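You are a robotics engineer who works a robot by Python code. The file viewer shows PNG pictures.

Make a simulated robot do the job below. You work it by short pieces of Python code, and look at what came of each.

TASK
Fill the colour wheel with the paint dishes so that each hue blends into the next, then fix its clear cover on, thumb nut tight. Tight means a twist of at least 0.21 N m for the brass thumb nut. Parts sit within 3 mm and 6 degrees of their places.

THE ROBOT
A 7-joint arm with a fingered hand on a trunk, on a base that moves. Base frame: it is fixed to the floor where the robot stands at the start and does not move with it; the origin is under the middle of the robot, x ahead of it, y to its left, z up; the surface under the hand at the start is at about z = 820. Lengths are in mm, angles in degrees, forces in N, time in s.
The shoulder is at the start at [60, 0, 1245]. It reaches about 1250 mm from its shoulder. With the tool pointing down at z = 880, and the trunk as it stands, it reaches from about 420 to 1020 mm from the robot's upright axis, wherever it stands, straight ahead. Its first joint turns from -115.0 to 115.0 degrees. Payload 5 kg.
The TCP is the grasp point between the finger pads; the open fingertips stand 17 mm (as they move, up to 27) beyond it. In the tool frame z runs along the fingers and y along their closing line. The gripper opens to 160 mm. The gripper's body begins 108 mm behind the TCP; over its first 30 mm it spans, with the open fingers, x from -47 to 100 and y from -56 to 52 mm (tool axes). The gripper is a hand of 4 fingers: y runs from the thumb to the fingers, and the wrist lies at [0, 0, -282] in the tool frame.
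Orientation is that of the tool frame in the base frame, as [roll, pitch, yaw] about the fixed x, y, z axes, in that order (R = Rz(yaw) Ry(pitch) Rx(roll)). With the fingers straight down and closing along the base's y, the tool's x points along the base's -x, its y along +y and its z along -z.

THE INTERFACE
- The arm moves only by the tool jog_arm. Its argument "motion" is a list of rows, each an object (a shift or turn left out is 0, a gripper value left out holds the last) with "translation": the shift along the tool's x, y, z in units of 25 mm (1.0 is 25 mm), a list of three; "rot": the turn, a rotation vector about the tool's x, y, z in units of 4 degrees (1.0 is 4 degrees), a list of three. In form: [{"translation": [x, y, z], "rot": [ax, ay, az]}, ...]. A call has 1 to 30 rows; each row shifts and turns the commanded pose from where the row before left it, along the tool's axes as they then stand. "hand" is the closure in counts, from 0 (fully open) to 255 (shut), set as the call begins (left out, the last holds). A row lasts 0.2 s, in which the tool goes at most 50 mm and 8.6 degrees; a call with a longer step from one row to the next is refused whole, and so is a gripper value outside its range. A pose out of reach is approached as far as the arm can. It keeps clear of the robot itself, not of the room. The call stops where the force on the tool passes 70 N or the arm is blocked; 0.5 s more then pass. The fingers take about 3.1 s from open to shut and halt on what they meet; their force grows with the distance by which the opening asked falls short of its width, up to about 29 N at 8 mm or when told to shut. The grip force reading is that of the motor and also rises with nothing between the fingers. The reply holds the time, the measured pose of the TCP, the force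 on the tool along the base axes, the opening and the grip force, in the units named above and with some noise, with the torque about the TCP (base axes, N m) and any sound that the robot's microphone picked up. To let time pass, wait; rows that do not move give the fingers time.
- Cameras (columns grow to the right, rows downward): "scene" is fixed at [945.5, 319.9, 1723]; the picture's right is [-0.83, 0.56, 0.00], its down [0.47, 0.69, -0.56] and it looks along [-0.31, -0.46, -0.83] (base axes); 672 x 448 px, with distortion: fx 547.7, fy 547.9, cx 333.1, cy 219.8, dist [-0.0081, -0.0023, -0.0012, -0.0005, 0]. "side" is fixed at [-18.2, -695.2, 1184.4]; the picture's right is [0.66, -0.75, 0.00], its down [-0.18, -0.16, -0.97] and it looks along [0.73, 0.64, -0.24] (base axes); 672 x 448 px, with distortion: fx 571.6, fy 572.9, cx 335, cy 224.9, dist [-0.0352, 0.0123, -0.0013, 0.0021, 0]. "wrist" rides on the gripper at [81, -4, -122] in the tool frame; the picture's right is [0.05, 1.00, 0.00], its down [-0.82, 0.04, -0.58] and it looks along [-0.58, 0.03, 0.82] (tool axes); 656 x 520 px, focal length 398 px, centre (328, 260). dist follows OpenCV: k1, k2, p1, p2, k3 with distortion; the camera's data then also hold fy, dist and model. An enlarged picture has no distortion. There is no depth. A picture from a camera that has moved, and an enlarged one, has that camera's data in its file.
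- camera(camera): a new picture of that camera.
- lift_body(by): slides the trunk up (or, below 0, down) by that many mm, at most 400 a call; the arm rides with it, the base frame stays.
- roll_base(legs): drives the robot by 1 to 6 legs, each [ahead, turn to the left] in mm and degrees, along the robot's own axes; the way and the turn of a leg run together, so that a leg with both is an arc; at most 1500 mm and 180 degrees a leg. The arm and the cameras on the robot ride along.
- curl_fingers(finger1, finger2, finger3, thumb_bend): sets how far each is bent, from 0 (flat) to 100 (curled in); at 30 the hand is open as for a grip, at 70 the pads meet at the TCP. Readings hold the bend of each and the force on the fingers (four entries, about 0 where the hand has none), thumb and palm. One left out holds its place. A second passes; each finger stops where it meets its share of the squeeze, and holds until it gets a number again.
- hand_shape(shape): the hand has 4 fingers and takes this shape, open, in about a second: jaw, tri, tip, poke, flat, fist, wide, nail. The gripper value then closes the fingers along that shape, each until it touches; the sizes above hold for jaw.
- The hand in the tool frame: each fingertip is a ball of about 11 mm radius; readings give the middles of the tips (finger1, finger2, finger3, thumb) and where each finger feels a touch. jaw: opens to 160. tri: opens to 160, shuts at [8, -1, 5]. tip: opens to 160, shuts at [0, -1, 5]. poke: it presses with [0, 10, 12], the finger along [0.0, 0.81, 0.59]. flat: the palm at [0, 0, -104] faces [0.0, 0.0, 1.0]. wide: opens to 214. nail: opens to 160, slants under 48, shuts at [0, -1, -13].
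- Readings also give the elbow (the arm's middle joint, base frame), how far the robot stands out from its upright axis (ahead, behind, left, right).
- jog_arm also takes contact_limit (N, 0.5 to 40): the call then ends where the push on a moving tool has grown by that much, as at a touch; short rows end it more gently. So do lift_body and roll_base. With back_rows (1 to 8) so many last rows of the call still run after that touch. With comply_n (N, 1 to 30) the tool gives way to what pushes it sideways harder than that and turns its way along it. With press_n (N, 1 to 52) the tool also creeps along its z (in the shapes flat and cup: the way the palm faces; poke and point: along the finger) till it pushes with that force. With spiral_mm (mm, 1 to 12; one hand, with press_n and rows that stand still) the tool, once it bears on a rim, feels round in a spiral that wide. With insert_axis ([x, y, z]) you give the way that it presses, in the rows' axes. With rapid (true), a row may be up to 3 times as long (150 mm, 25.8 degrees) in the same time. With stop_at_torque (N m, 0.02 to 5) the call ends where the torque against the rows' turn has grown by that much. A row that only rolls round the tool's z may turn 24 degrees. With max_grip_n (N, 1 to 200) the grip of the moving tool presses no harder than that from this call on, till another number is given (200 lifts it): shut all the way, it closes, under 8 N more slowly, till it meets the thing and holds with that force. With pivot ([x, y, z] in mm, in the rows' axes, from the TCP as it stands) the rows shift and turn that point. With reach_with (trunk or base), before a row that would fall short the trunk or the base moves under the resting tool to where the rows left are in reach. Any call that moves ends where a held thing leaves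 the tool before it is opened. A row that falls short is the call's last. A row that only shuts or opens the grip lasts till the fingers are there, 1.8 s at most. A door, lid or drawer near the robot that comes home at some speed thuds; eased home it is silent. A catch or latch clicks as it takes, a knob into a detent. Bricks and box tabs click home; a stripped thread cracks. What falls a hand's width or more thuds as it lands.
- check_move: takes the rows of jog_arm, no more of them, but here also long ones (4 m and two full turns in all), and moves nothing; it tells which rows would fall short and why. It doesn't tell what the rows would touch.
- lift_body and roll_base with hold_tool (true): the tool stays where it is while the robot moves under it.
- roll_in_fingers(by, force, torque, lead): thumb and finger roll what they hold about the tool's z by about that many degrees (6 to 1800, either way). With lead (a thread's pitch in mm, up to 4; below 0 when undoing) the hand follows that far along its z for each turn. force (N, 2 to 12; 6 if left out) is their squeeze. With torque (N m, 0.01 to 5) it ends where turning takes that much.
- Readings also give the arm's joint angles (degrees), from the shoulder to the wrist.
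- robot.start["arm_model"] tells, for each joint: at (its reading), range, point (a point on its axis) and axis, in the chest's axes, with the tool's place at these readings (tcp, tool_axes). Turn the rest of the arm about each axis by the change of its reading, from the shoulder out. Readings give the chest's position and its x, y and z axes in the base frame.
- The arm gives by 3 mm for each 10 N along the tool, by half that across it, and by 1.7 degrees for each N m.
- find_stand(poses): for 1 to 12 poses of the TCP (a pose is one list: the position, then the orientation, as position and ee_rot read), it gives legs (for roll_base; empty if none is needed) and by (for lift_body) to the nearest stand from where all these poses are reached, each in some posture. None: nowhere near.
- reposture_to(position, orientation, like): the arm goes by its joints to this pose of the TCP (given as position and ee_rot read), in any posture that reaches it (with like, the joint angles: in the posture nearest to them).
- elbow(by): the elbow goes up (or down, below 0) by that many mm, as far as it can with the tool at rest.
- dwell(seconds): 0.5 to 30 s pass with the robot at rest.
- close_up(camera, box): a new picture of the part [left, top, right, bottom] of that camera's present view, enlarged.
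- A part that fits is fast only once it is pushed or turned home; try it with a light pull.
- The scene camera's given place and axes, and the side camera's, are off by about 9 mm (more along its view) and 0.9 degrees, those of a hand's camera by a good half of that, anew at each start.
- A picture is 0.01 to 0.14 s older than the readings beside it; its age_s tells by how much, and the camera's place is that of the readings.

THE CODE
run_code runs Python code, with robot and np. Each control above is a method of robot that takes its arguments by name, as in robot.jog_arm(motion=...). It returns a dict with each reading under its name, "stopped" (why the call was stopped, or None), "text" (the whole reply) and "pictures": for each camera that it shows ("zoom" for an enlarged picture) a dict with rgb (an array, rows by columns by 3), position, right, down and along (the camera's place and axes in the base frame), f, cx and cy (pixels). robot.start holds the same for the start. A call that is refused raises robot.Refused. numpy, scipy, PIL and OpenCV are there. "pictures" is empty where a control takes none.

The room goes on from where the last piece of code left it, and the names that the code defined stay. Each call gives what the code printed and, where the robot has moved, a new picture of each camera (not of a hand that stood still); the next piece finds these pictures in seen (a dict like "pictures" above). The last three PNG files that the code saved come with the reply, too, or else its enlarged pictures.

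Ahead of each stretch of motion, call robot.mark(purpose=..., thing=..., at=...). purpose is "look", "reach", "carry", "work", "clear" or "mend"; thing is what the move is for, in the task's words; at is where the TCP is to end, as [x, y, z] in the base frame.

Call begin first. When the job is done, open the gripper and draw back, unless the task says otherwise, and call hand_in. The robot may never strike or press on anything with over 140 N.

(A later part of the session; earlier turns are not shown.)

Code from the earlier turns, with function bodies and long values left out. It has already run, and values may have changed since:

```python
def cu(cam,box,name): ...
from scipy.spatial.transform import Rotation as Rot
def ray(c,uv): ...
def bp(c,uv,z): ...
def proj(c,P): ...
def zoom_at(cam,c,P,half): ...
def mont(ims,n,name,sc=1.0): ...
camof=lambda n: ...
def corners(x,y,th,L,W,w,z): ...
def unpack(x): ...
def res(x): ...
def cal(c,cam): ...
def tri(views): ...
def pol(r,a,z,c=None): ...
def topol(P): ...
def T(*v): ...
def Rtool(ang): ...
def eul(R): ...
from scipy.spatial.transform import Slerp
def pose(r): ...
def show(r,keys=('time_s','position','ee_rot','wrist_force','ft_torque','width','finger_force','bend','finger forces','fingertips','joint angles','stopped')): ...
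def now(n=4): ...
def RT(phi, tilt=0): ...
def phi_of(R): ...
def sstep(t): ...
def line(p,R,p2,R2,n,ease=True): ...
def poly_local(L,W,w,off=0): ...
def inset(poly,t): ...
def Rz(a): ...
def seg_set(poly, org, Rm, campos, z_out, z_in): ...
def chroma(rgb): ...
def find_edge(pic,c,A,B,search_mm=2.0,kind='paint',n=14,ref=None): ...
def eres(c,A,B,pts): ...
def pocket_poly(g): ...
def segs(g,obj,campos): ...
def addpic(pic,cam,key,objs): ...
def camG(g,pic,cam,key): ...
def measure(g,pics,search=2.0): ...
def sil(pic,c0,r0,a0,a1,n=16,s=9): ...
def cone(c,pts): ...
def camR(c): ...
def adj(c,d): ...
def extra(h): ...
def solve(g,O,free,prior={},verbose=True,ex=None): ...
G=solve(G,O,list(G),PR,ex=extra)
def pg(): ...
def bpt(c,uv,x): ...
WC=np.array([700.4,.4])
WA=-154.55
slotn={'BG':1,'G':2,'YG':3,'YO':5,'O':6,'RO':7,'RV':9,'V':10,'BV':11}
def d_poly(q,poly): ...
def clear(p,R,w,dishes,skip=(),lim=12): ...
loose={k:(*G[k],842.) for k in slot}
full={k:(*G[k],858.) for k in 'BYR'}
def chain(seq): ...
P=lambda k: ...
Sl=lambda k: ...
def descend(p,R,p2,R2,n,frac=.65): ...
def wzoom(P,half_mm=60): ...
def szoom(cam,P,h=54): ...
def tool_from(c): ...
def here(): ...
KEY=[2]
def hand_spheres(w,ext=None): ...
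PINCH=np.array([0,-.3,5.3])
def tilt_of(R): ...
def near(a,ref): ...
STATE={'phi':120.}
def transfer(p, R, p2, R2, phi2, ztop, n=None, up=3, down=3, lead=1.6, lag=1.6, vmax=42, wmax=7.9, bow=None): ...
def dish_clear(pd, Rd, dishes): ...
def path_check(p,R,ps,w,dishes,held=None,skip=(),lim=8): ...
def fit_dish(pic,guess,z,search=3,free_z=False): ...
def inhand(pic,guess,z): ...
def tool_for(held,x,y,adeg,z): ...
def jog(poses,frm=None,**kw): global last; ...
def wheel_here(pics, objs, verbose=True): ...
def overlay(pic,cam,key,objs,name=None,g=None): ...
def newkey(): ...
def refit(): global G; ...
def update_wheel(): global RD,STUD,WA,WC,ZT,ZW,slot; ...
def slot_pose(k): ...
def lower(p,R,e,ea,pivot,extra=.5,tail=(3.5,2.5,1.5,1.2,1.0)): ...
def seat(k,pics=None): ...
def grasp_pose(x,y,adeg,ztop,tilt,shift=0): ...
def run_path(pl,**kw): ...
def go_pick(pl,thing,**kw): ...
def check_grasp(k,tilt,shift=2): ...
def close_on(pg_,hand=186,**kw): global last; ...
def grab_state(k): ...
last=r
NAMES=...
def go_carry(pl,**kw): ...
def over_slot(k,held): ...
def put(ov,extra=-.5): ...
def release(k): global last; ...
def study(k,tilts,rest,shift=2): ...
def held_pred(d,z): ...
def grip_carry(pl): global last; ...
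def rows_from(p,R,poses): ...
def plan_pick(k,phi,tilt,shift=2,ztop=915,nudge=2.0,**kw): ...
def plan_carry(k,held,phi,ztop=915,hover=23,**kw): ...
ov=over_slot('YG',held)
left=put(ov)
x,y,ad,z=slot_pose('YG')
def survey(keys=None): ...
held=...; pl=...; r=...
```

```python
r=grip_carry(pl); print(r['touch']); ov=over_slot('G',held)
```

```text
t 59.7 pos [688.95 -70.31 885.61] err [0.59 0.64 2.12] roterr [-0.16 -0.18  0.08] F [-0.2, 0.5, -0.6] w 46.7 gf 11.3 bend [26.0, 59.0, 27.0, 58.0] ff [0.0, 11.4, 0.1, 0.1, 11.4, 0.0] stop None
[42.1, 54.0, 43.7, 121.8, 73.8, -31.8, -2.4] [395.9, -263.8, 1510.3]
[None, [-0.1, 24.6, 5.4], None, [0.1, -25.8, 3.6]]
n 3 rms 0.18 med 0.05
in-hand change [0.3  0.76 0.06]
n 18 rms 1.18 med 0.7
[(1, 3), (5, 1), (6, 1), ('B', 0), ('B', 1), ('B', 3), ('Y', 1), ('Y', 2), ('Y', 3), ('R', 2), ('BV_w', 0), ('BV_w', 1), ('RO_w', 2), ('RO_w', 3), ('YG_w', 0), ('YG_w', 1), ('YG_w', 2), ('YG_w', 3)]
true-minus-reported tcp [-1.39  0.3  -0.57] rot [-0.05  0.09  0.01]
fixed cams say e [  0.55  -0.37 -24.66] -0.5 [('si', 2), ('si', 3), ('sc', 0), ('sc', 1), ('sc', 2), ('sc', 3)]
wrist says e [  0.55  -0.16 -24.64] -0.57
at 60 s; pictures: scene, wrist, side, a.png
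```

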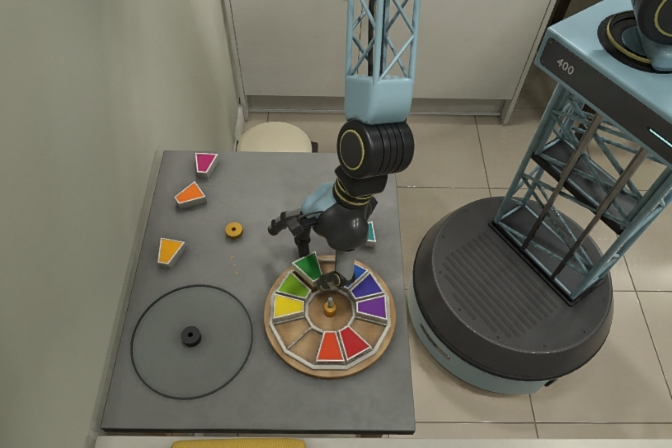

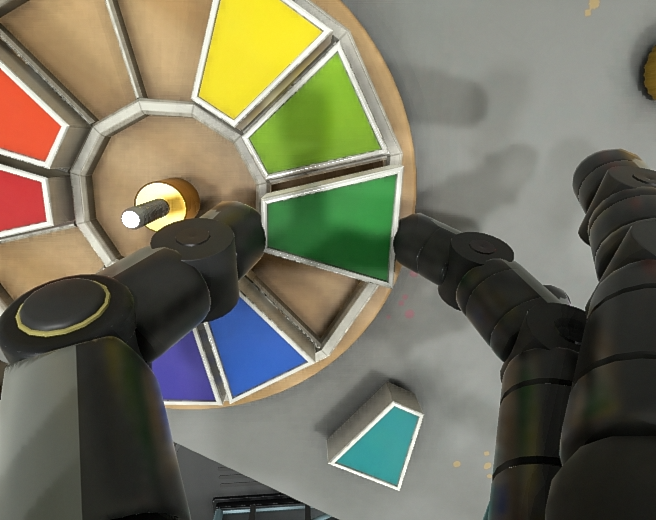

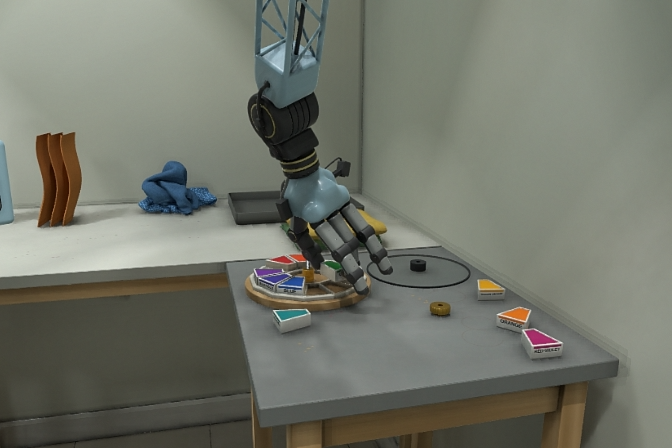

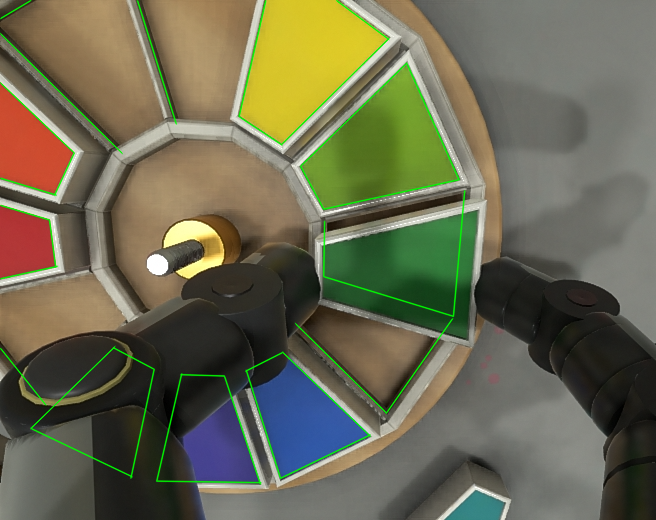

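```python
left=put(ov)
if left<4.5:
    release('G')
    pl=plan_pick('BG',-208.3,-20)
    p,R=here()
    def chk(seq):
        p,R=here(); phi=near(phi_of(R),STATE['phi']); tl=tilt_of(R); ps=[]; pp=p
        for q,ph,t in seq:
            n=max(1,int(np.ceil(abs(ph-phi)/45)))
            for i in range(1,n+1): ps.append((pp+(np.array(q)-pp)*i/n,RT(phi+(ph-phi)*i/n,tl+(t-tl)*i/n)))
            pp,phi,tl=np.array(q),ph,t
        return robot.check_move(motion=rows_from(p,R,ps))['text'].split('fingertips at')[0]
    print(chk([(P('BG'),-208,-20),(Sl('BG'),-124.3,-20),(P('O'),-179.5,-22),(Sl('O'),25.7,-22)]))
```

```text
t 61.8 pos [689.32 -70.57 862.48] err [-0.19 -0.15  1.01] roterr [-0.02 -0.05 -0.07] F [-0.2, 0.6, -0.2] w 46.6 gf 12.3 bend [26.0, 59.0, 27.0, 58.0] ff [0.0, 12.0, 0.1, 0.0, 12.0, 0.0] stop stopped in row 8: the force on the tool changed by as much as was asked; the commanded pose now lies on the row's line, as far along as the tool got
[None, [-0.8, 26.1, 8.1], None, [-0.3, -27.1, 3.1]]
above floor by 1.5
{'time_s': 63.5, 'wrist_force': [0.3, -0.1, -0.2], 'width': 62.6, 'bend': [2.0, 54.0, 2.0, 54.0], 'finger forces': [0.1, 0.0, 0.0, 0.1, 0.1, 0.0], 'stopped': None}
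n 15 rms 1.61 med 0.54
n 4 rms 0.1 med 0.1
G seat [ 0.29 -0.76 -0.15] -0.2
BG rows 22 phi -208 {'stud': (7.7, 'thumb', 0), 'BG': (4.7, 'fing', 20)} every row is in reach

every row is in reach
at 64 s; pictures: scene, wrist, side, 275_zoom.png, 276_zoom.png, 280_zoom.png
```

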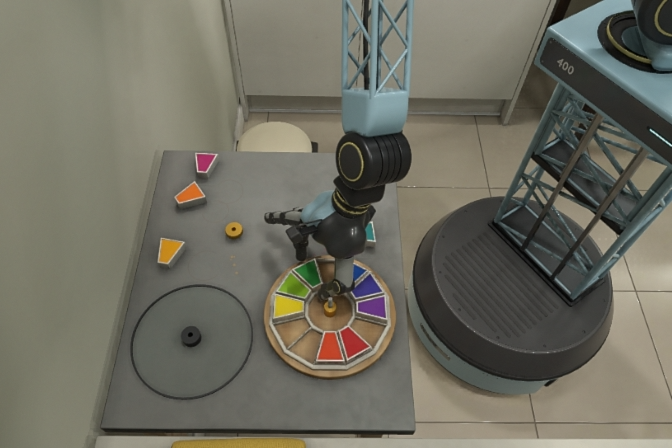

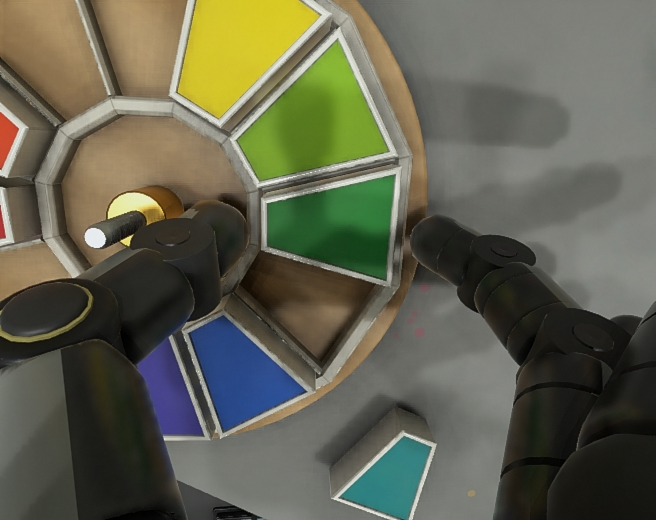

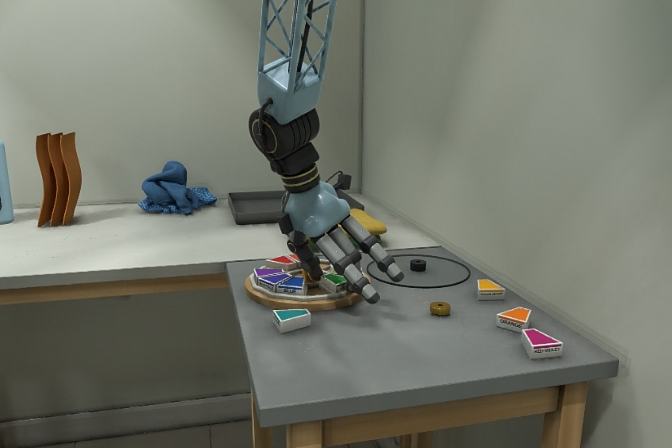

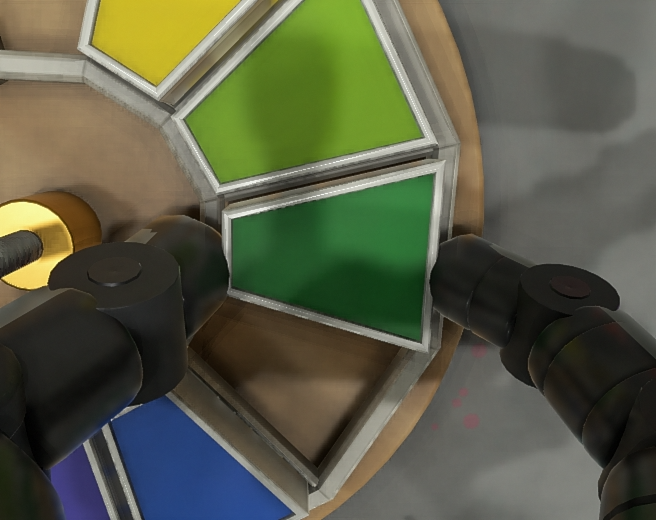

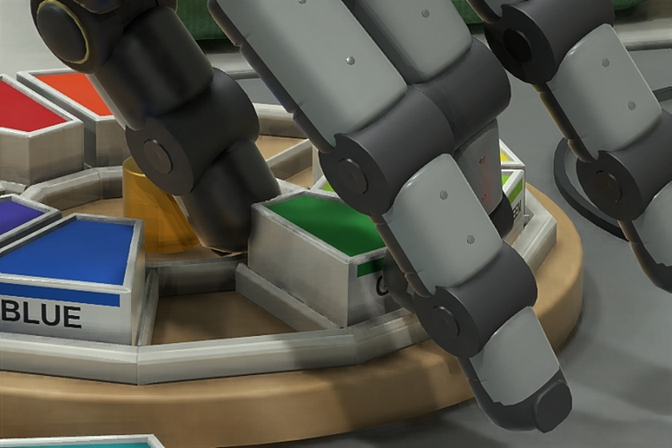

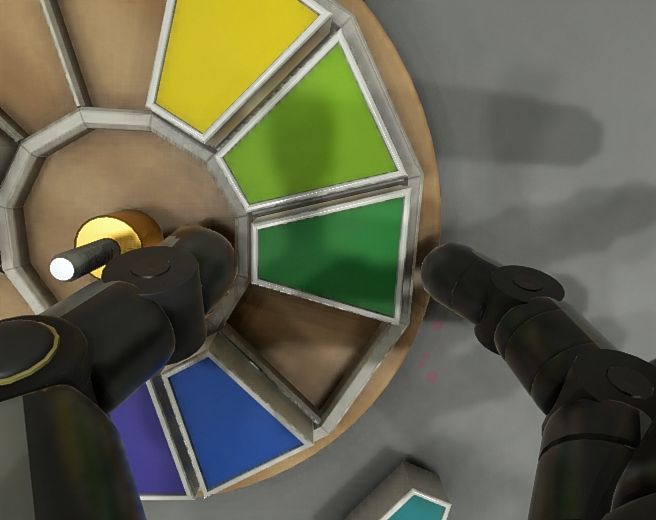

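```python
r=go_pick(pl,'blue-green paint dish'); pg_,Rg,d,z=check_grasp('BG',-20); print(r.get('touch'))
held=held_pred(d,z); pl=plan_carry('BG',held,-124.3,ztop=900)
```

```text
t 68.4 pos [ 559.78 -101.61  845.28] err [-1.76 -2.65  1.35] roterr [-0.18  0.25 -0.07] F [0.5, -0.2, -0.2] w 62.6 gf 0.1 bend [2.0, 54.0, 2.0, 54.0] ff [0.0, 0.0, 0.0, 0.0, 0.0, 0.0] stop None
[34.4, 57.7, 39.2, 118.0, 107.9, -54.2, 86.3] [438.4, -227.0, 1483.0]
n 4 rms 0.09 med 0.07
dish [-0.76 -0.29] -0.2 -0.44 needed shift [ 1.01  2.36 -1.79] rot [ 0.18 -0.25 -0.12]
None
BG rows 17 phi -124 start {'table': (1.1, 'ext-30')} path {'d_B': (4.5, 15), 'd_G_w': (5.2, 15)} seat {'B': (4.8, 'thumb'), 'G_w': (5.5, 'thumb'), 'stud': (5.5, 'thumb2')} every row is in reach
at 68 s; pictures: scene, wrist, side, 290_zoom.png
```

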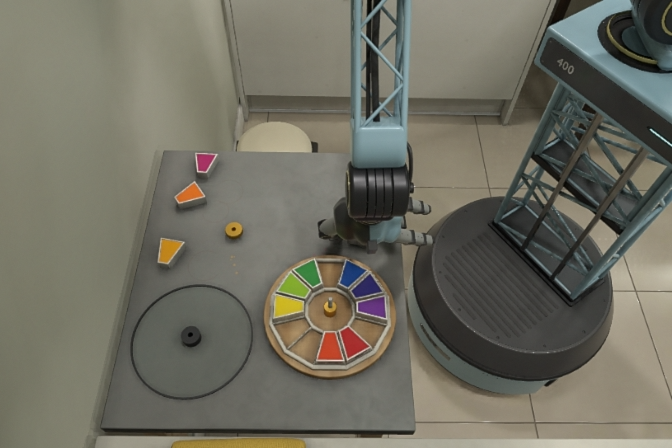

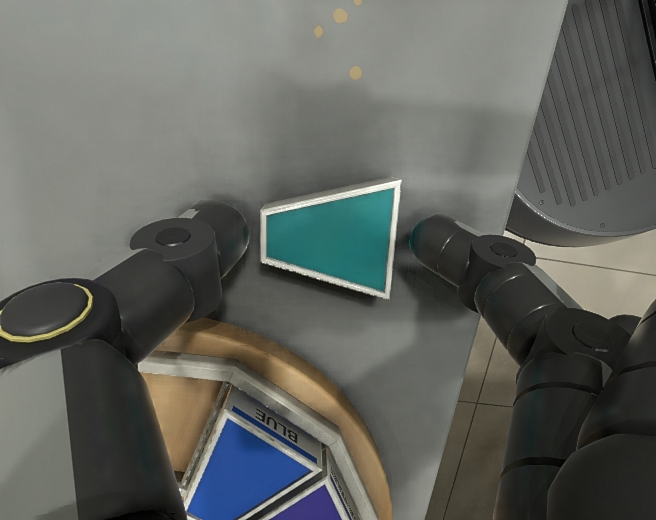

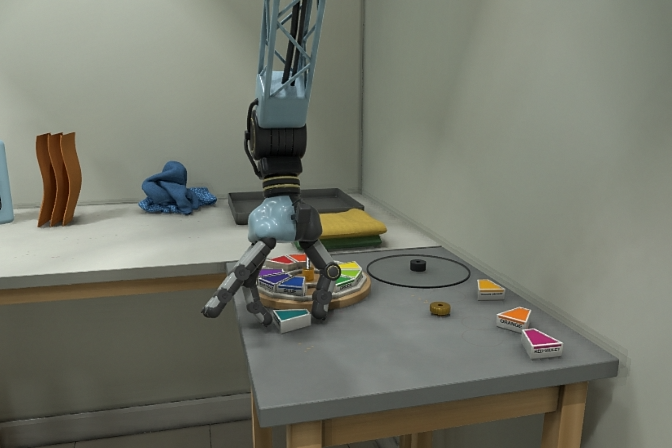

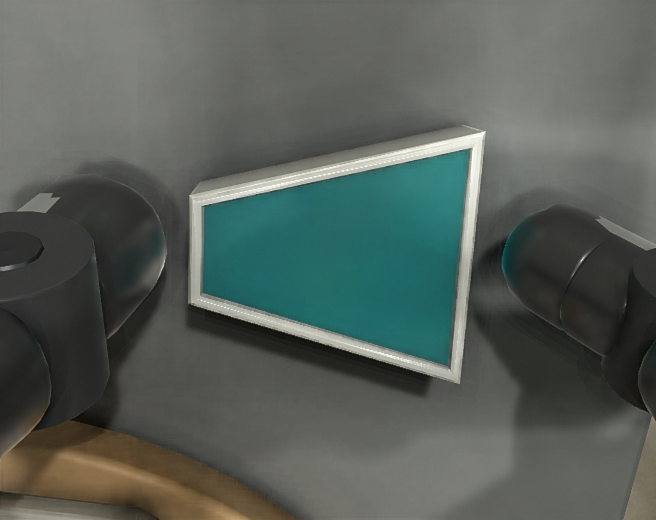

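```python
def settle(k,tilt,pg_,shift=2):
    p,R=here(); robot.mark(purpose='reach',thing=NAMES[k]+' paint dish',at=list(pg_))
    jog([(pg_,R)],(p,R)); return check_grasp(k,tilt,shift)
pg_,Rg,d,z=settle('BG',-20,pg_)
if abs(pg_[2]-here()[0][2])<1.0:
    held=held_pred(d,z); pl=plan_carry('BG',held,-124.3,ztop=900)
    if pl['ok']: r=grip_carry(pl); print(r['touch']); ov=over_slot('BG',held)
```

```text
t 69.0 pos [560.36 -98.44 844.73] err [-0.43  0.81  1.24] roterr [ 0.07 -0.04  0.05] F [-0.4, 0.2, 0.3] w 62.6 gf 0.1 bend [2.0, 54.0, 2.0, 54.0] ff [0.0, 0.0, 0.0, 0.0, 0.0, 0.0] stop None
n 4 rms 0.09 med 0.06
dish [-0.27  1.  ] -0.1 0.19 needed shift [ 0.91  0.48 -0.61] rot [ 0.11 -0.2  -0.12]
BG rows 17 phi -124 start {'table': (0.5, 'ext-30')} path {'d_B': (4.5, 15), 'd_G_w': (5.2, 15)} seat {'B': (3.4, 'thumb')} every row is in reach

t 74.0 pos [658.54 -56.34 880.41] err [ 1.71  1.22 -3.3 ] roterr [ 0.16  0.08 -0.05] F [-0.2, -0.3, -0.5] w 47.0 gf 11.6 bend [23.0, 59.0, 26.0, 58.0] ff [0.0, 10.9, 0.0, 0.0, 11.0, 0.0] stop None
[35.9, 53.9, 43.2, 123.5, 77.4, -43.3, 29.6] [419.2, -223.6, 1513.8]
[None, [-0.2, 26.3, 6.6], None, [0.2, -26.3, 3.5]]
n 3 rms 0.08 med 0.08
in-hand change [-0.08  0.99 -0.44]
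n 25 rms 1.02 med 0.39
[(5, 1), (6, 1), ('B', 0), ('B', 1), ('B', 2), ('B', 3), ('Y', 1), ('Y', 2), ('Y', 3), ('R', 2), ('R', 3), ('V_w', 0), ('V_w', 1), ('BV_w', 0), ('BV_w', 1), ('BV_w', 3), ('RO_w', 2), ('YG_w', 0), ('YG_w', 1), ('YG_w', 2), ('YG_w', 3), ('G_w', 0), ('G_w', 1), ('G_w', 2), ('G_w', 3)]
true-minus-reported tcp [-0.39 -0.25  0.21] rot [-0.1   0.09  0.14]
fixed cams say e [ -0.04   0.33 -19.05] -0.3 [('sc', 0), ('sc', 1), ('sc', 3)]
wrist says e [ -0.57  -0.29 -20.32] -0.27
at 74 s; pictures: scene, wrist, side, a.png
```

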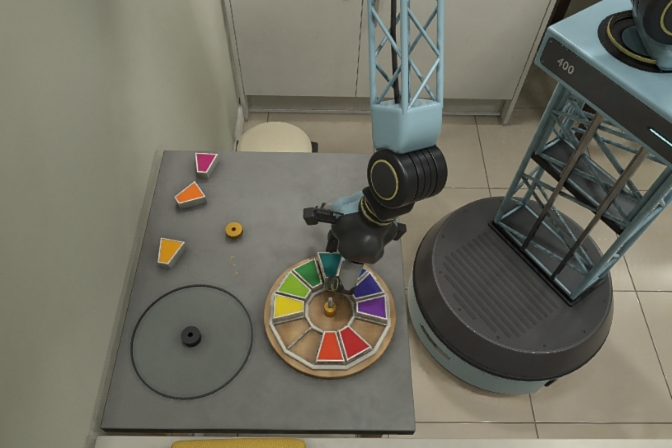

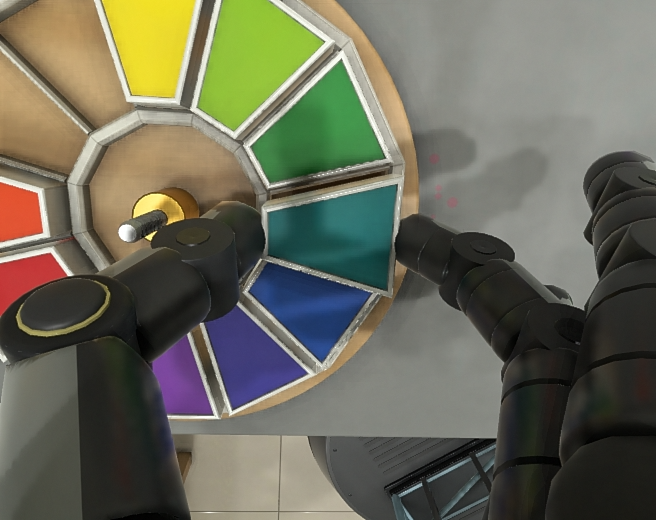

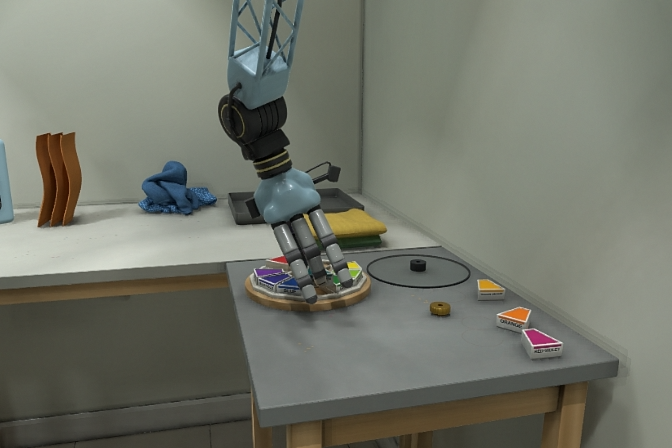

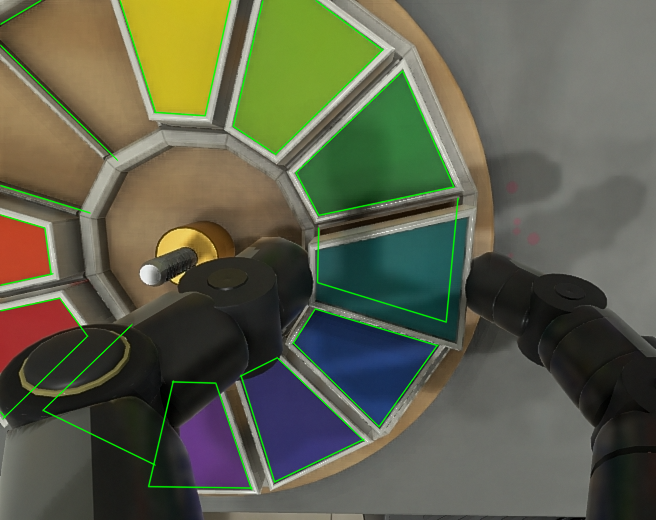

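```python
left=put(ov)
if left<4.5: release('BG')
def true_here():
    W=robot.camera(camera='wrist')['pictures']['wrist']; p,R=tool_from(W)
    c0=adj(W,G['wrist']); c1=camG(G,W,'wrist',KEY[0]-1); dR=camR(c1).T@camR(c0)
    return c1['position']+dR@(p-c0['position']),dR@R
def plan_pick(k,phi,tilt,shift=2,ztop=915,nudge=2.0,**kw):
    p,R=true_here(); pg_,Rg=grasp_pose(*G[k][:2],np.degrees(G[k][2]),ZT,tilt,shift)
    kw.setdefault('up',4); kw.setdefault('down',5); kw.setdefault('lead',2.2); kw.setdefault('lag',2.8)
    ps,ph=transfer(p+nudge*np.r_[R[:2,1],0],R,pg_,Rg,phi,ztop,**kw)
    w=path_check(*ps[0],ps[1:],63.5,{**loose,**full},lim=30); w={a:b for a,b in w.items() if b[0]<8 or a=='wall'}; t=robot.check_move(motion=rows_from(p,R,ps[:30]))['text'].split('fingertips at')[0]
    print(k,'rows',len(ps),'phi',round(ph),w,t)
    return dict(k=k,p=p,R=R,ps=ps,ph=ph,ok=all(v[0]>3 for v in w.values()) and t.startswith('every'))
print(true_here()[0]-here()[0])
pl=plan_pick('O',-179.5,-22)
```

```text
t 75.9 pos [657.58 -57.29 862.03] err [-0.4  -0.66  1.45] roterr [-0.1  -0.1   0.27] F [-0.3, -0.1, 0.9] w 47.0 gf 11.8 bend [23.0, 59.0, 26.0, 58.0] ff [0.1, 12.0, 0.0, 0.1, 11.3, 0.1] stop None
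[None, [-1.6, 25.7, 6.8], None, [0.5, -25.6, 4.5]]
above floor by 1.9
{'time_s': 77.7, 'wrist_force': [0.1, -0.7, -0.1], 'width': 62.5, 'bend': [2.0, 54.0, 0.0, 54.0], 'finger forces': [0.1, 0.1, 0.0, 0.1, 0.1, 0.1], 'stopped': None}
n 19 rms 0.63 med 0.43
n 4 rms 0.19 med 0.09
BG seat [-0.39 -0.36 -0.76] 0.1
[-0.45  0.12  0.45]
O rows 16 phi -180 {'stud': (7.2, 'thumb', 0), 'wall': (16.0, 'thumb3', 12), 'O': (5.2, 'fing', 14)} every row is in reach
at 78 s; pictures: scene, wrist, side, 318_zoom.png, 319_zoom.png, 323_zoom.png
```

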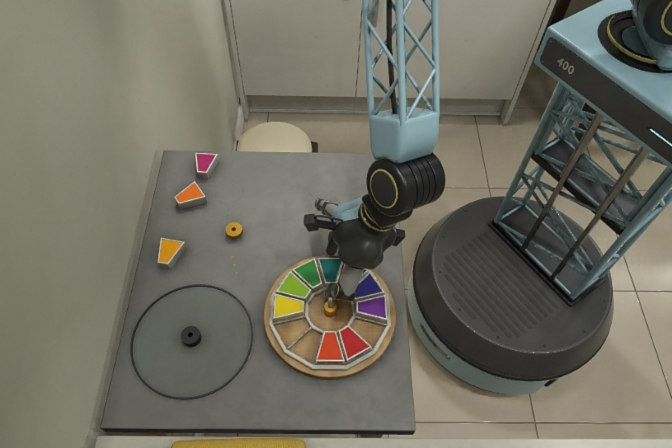

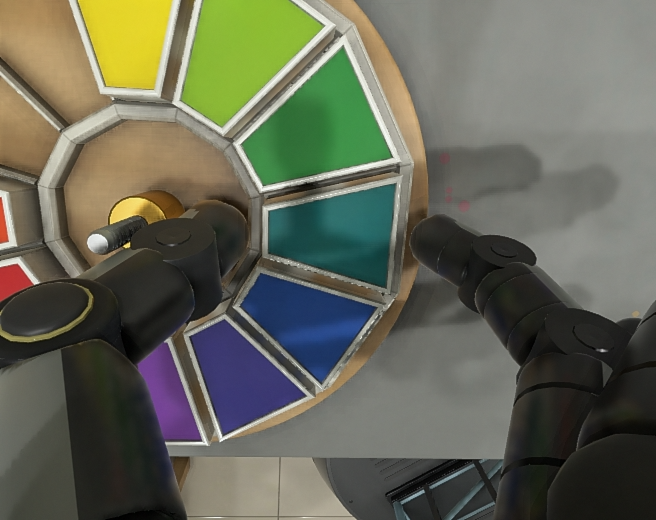

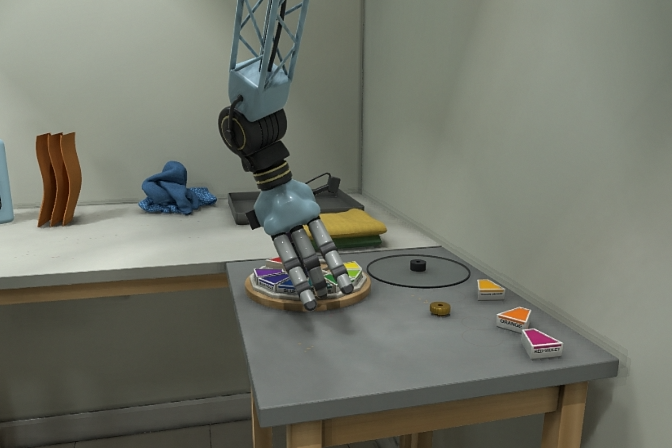

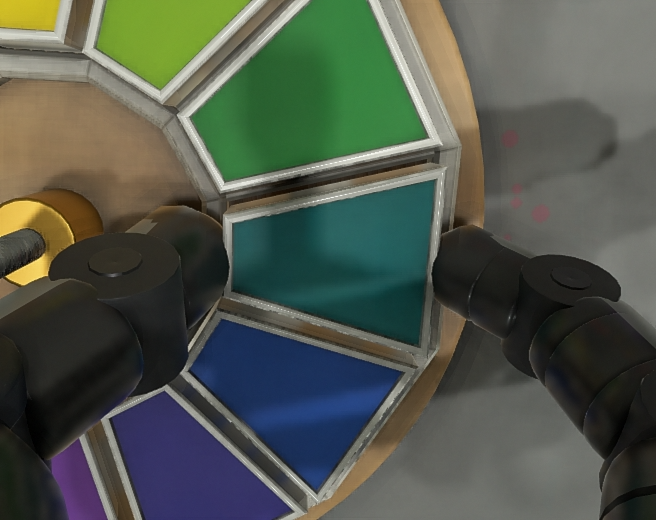

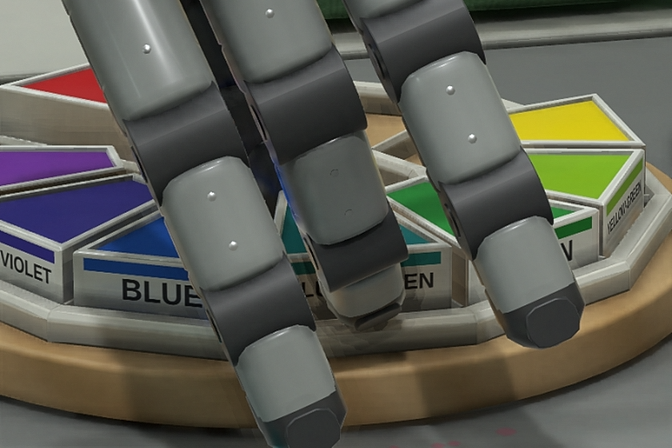

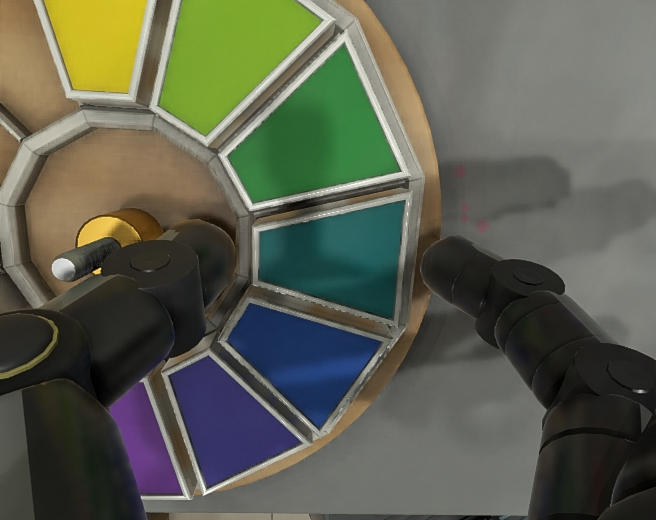

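```python
r=go_pick(pl,'orange paint dish'); pg_,Rg,d,z=check_grasp('O',-22); print(r.get('touch'))
held=held_pred(d,z); pl=plan_carry('O',held,25.7,ztop=915)
print([ (j,clear(*q,48,{},(),40).get('wall')) for j,q in enumerate(pl['ps'])])
```

```text
t 81.3 pos [ 792.99 -361.09  842.15] err [-1.25 -0.18 -1.72] roterr [-0.24  0.28 -0.15] F [-0.3, 0.5, 0.5] w 62.8 gf 0.0 bend [2.0, 54.0, 1.0, 54.0] ff [0.0, 0.1, 0.1, 0.1, 0.1, 0.0] stop None
[40.2, 68.7, 35.5, 79.2, 106.7, -56.2, 26.3] [440.4, -290.8, 1392.4]
n 4 rms 0.12 med 0.07
dish [-0.39  0.67] 0.0 -0.55 needed shift [0.86 0.84 1.17] rot [ 0.24 -0.28  0.17]
None
O rows 32 phi 26 start {'table': (-2.7, 'ext-30')} path {'d_RO_w': (3.3, 30)} seat {'RO_w': (4.6, 'thumb')} every row is in reach

[(0, (19.6, 'thumb3')), (1, (19.7, 'thumb3')), (2, (24.5, 'thumb3')), (3, (36.5, 'thumb3')), (4, None), (5, None), (6, None), (7, None), (8, None), (9, None), (10, None), (11, None), (12, None), (13, None), (14, None), (15, None), (16, None), (17, None), (18, None), (19, None), (20, None), (21, None), (22, None), (23, None), (24, None), (25, None), (26, None), (27, None), (28, None), (29, None), (30, None), (31, None)]
at 81 s; pictures: scene, wrist, side, 332_zoom.png
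```

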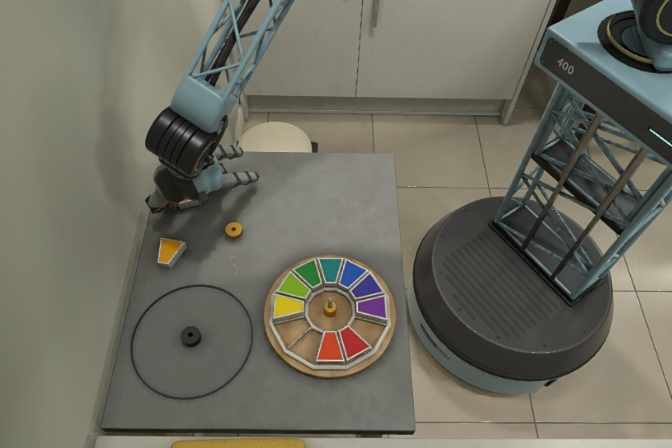

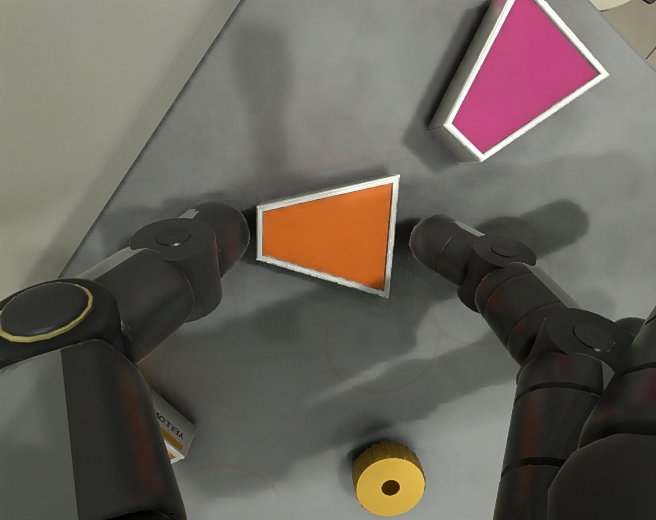

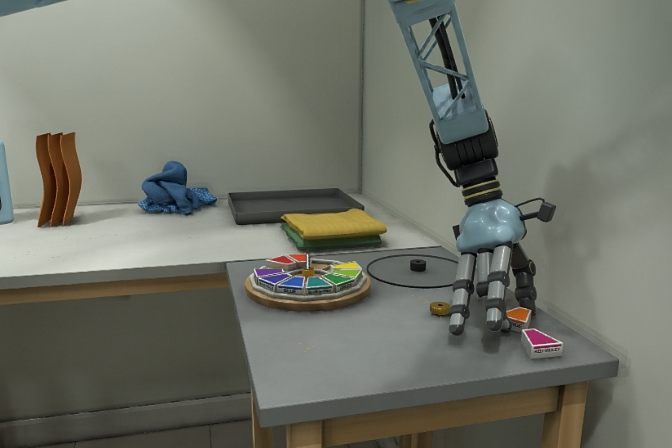

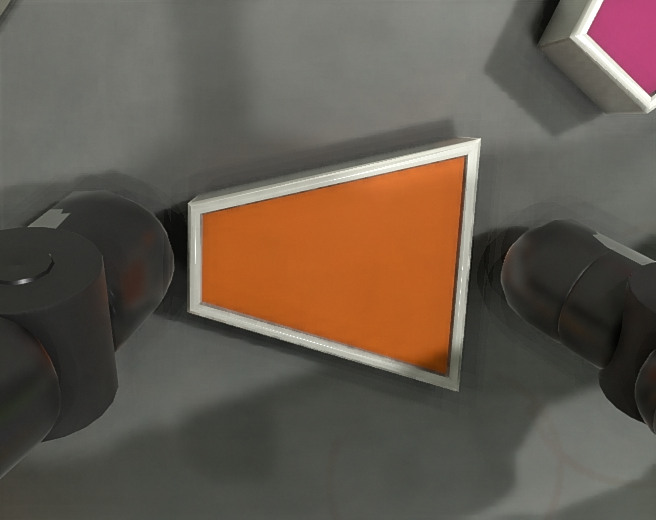

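```python
import inspect
def transfer(p,R,p2,R2,phi2,ztop,n=None,up=3,down=3,lead=1.6,lag=1.6,vmax=42,wmax=7.9,bow=None,acc=2.5):
    phi1=near(phi_of(R),STATE['phi']); phi2=near(phi_of(R2),phi2); t1,t2=tilt_of(R),tilt_of(R2)
    a=p+R@PINCH; b=p2+R2@PINCH
    E1=RT(phi1,t1).T@R; E2=RT(phi2,t2).T@R2; sl=Slerp([0,1],Rot.from_matrix([E1,E2]))
    ang=np.hypot(phi2-phi1,t2-t1); dist=np.linalg.norm((b-a)[:2])
    m=max(ang/wmax,dist/vmax,1.5+acc-2.5,acc)+acc
    N=int(np.ceil(m+lead+lag)); m=N-lead-lag
    def trap(t):
        t=np.clip(t,0,m); v=1/(m-acc)
        return .5*v*t*t/acc if t<acc else 1-.5*v*(m-t)**2/acc if t>m-acc else v*(t-acc/2)
    out=[]
    for i in range(1,N+1):
        s=trap(i-lead); q=a+(b-a)*s
        if bow is not None: q=q+np.r_[bow,0]*4*s*(1-s)
        q[2]=a[2]+(ztop-a[2])*sstep(i/up)+(b[2]-ztop)*sstep((i-(N-down))/down)
        Rq=RT(phi1+(phi2-phi1)*s,t1+(t2-t1)*s)@sl(float(np.clip(s,0,1))).as_matrix(); out.append((q-Rq@PINCH,Rq))
    return out,phi2
pl=plan_carry('O',held,25.7,ztop=915,hover=27,wmax=8.5,acc=2.0,lead=1.5,lag=1.3,down=3)
print(max(np.linalg.norm(r_['rot'])*4 for r_ in rows_from(pl['p'],pl['R'],pl['ps'])))
if pl['ok'] and len(pl['ps'])<=29: r=grip_carry(pl); print(r['touch']); ov=over_slot('O',held)
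```

```text
O rows 29 phi 26 start {'table': (-2.7, 'ext-30')} path {'d_RO_w': (6.1, 27)} seat {'RO_w': (4.6, 'thumb')} every row is in reach

8.482198568767416
t 88.6 pos [762.57  27.49 888.44] err [-2.39 -0.39  2.58] roterr [0.38 0.19 0.07] F [-0.2, 0.5, -0.1] w 47.3 gf 12.3 bend [27.0, 59.0, 23.0, 58.0] ff [0.0, 11.3, 0.1, 0.0, 11.3, 0.0] stop None
[46.2, 86.4, 74.9, 87.8, 117.1, -68.8, -172.6] [435.6, -330.9, 1260.9]
[None, [-0.1, 24.2, 6.1], None, [0.5, -26.2, 3.7]]
n 4 rms 0.12 med 0.13
in-hand change [-0.04  0.87 -0.26]
n 27 rms 1.03 med 0.6
[(5, 0), (5, 3), (9, 1), ('B', 1), ('B', 2), ('B', 3), ('Y', 0), ('Y', 1), ('Y', 3), ('R', 0), ('R', 1), ('R', 2), ('R', 3), ('V_w', 1), ('V_w', 2), ('V_w', 3), ('BV_w', 1), ('BV_w', 2), ('BV_w', 3), ('RO_w', 0), ('RO_w', 1), ('RO_w', 2), ('RO_w', 3), ('YG_w', 0), ('YG_w', 1), ('BG_w', 2), ('BG_w', 3)]
true-minus-reported tcp [-0.42 -0.86  0.75] rot [-0.02  0.   -0.04]
fixed cams say e [  1.95   0.65 -31.06] -0.2 [('sc', 0), ('sc', 1), ('sc', 2), ('sc', 3)]
wrist says e [  1.97   1.   -30.61] -0.25
at 89 s; pictures: scene, wrist, side, a.png
```

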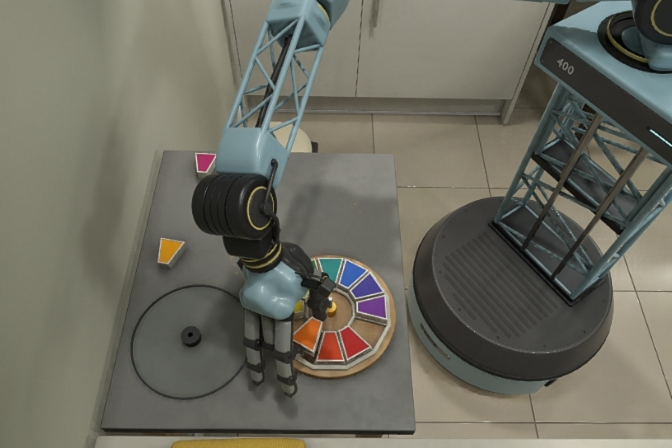

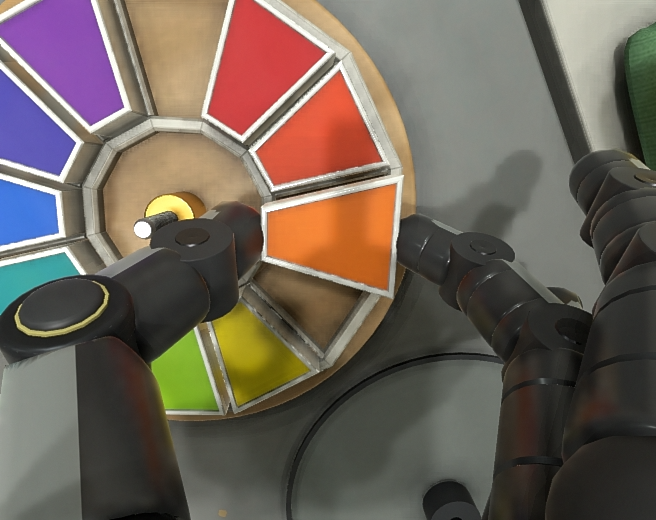

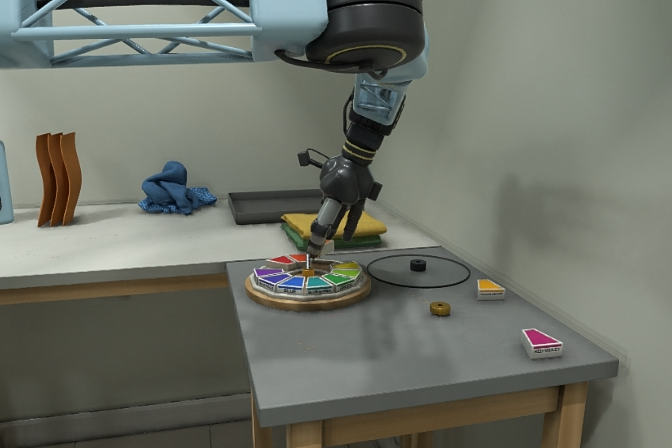

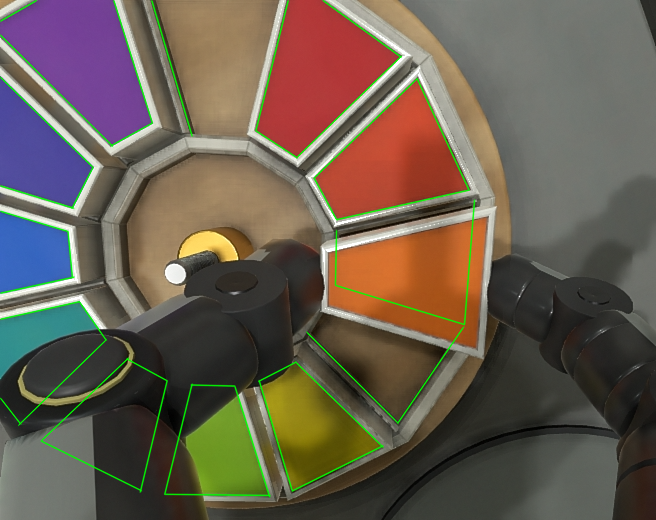

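```python
ps=lower(ov['p'],ov['R'],ov['e'],ov['ea'],ov['piv'],extra=-.5)
t=robot.check_move(motion=rows_from(ov['p'],ov['R'],ps))['text']; print(t)
if t.startswith('every'):
    left=put(ov); print(last['joint angles'])
```

```text
every row is in reach
fingertips at the last pose, as now bent (base frame): [[840.0, 96.0, 868.0], [796.0, 45.0, 853.0], [868.0, 47.0, 847.0], [733.0, 15.0, 852.0]]
t 91.0 pos [765.59  28.72 861.63] err [1.06 0.24 3.3 ] roterr [ 0.11 -0.1   0.13] F [-0.9, -0.2, 1.3] w 47.5 gf 12.6 bend [27.0, 59.0, 23.0, 58.0] ff [0.0, 11.2, 0.0, 0.0, 11.8, 0.1] stop stopped in row 9: the force on the tool changed by as much as was asked; the commanded pose now lies on the row's line, as far along as the tool got
[None, [-0.5, 26.2, 5.8], None, [-0.5, -26.7, 4.1]]
above floor by 3.8
[45.7, 89.0, 74.4, 86.5, 114.8, -68.2, -172.9]
at 91 s; pictures: scene, wrist, side, 354_zoom.png, 355_zoom.png
```

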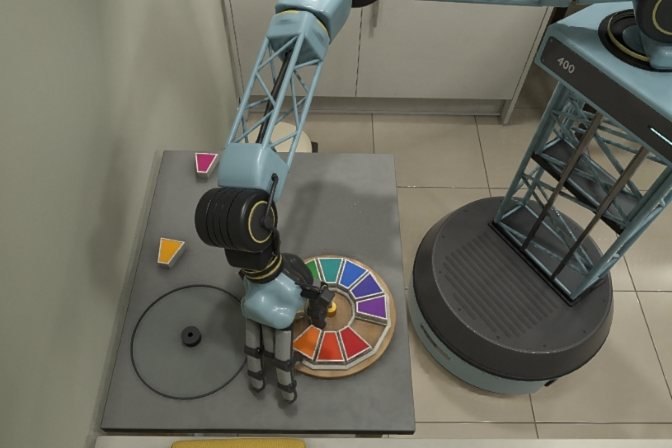

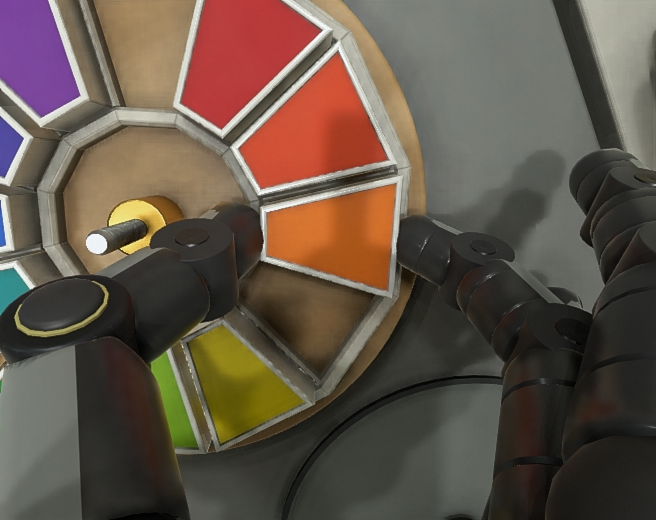

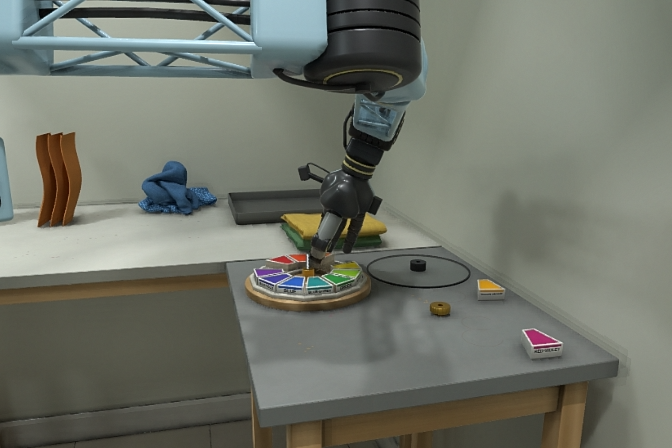

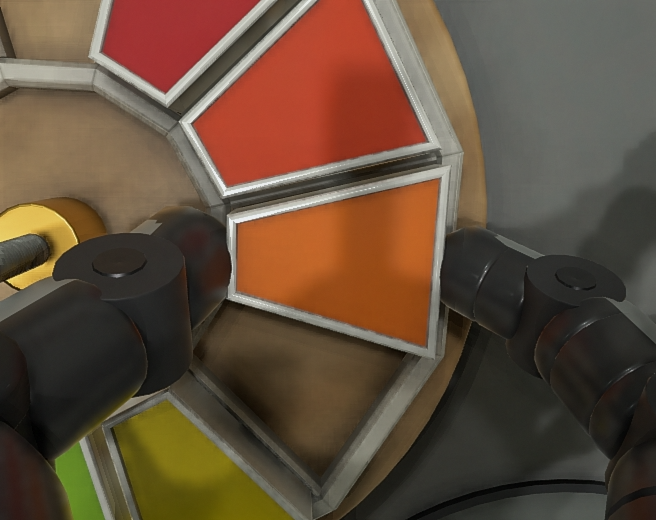

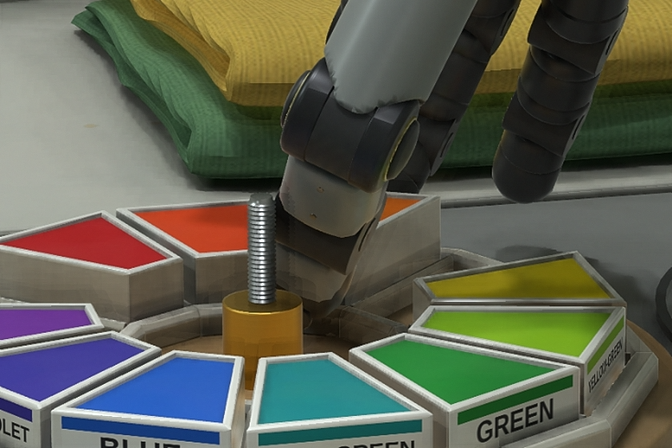

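```python
ov=over_slot('O',ov['held'])
if np.linalg.norm(ov['e'][:2])<1.6 and ov['e'][2]>-5:
    release('O')
    pl=plan_pick('YO',-135.4,-27)
    print([ (j,clear(*q,63.5,{},(),40).get('wall')) for j,q in enumerate(pl['ps'])])
```

```text
n 4 rms 0.16 med 0.12
in-hand change [ 0.11 -0.13 -0.2 ]
n 20 rms 3.03 med 0.53
[(5, 0), (5, 3), (6, 2), (9, 1), ('Y', 0), ('Y', 1), ('Y', 2), ('Y', 3), ('R', 1), ('R', 2), ('R', 3), ('V_w', 2), ('V_w', 3), ('BV_w', 2), ('RO_w', 0), ('RO_w', 1), ('RO_w', 2), ('RO_w', 3), ('YG_w', 1), ('BG_w', 2)]
true-minus-reported tcp [-0.9  -0.6   0.45] rot [-0.03  0.01 -0.01]
fixed cams say e [-0.51 -0.77 -4.  ] -0.1 [('sc', 0), ('sc', 1), ('sc', 2), ('sc', 3)]
wrist says e [-0.43 -0.46 -3.73] -0.12
{'time_s': 92.5, 'wrist_force': [-0.2, -0.4, 0.4], 'width': 63.4, 'bend': [2.0, 55.0, 5.0, 54.0], 'finger forces': [0.1, 0.1, 0.0, 0.0, 0.0, 0.1], 'stopped': None}
n 16 rms 1.27 med 0.5
n 4 rms 0.15 med 0.15
O seat [ 0.63  0.33 -0.1 ] -0.1
YO rows 28 phi -135 {'stud': (7.6, 'thumb', 0), 'wall': (20.7, 'cam', 24), 'YO': (4.9, 'fing', 26)} every row is in reach

[(0, None), (1, None), (2, None), (3, None), (4, None), (5, None), (6, None), (7, None), (8, None), (9, None), (10, None), (11, None), (12, None), (13, None), (14, None), (15, None), (16, (38.8, 'ext30')), (17, (37.6, 'ext30')), (18, (38.1, 'ext30')), (19, None), (20, None), (21, None), (22, (33.2, 'cam')), (23, (24.4, 'cam')), (24, (20.8, 'cam')), (25, (20.7, 'cam')), (26, (20.7, 'cam')), (27, (20.7, 'cam'))]
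at 93 s; pictures: scene, wrist, side, a.png
```

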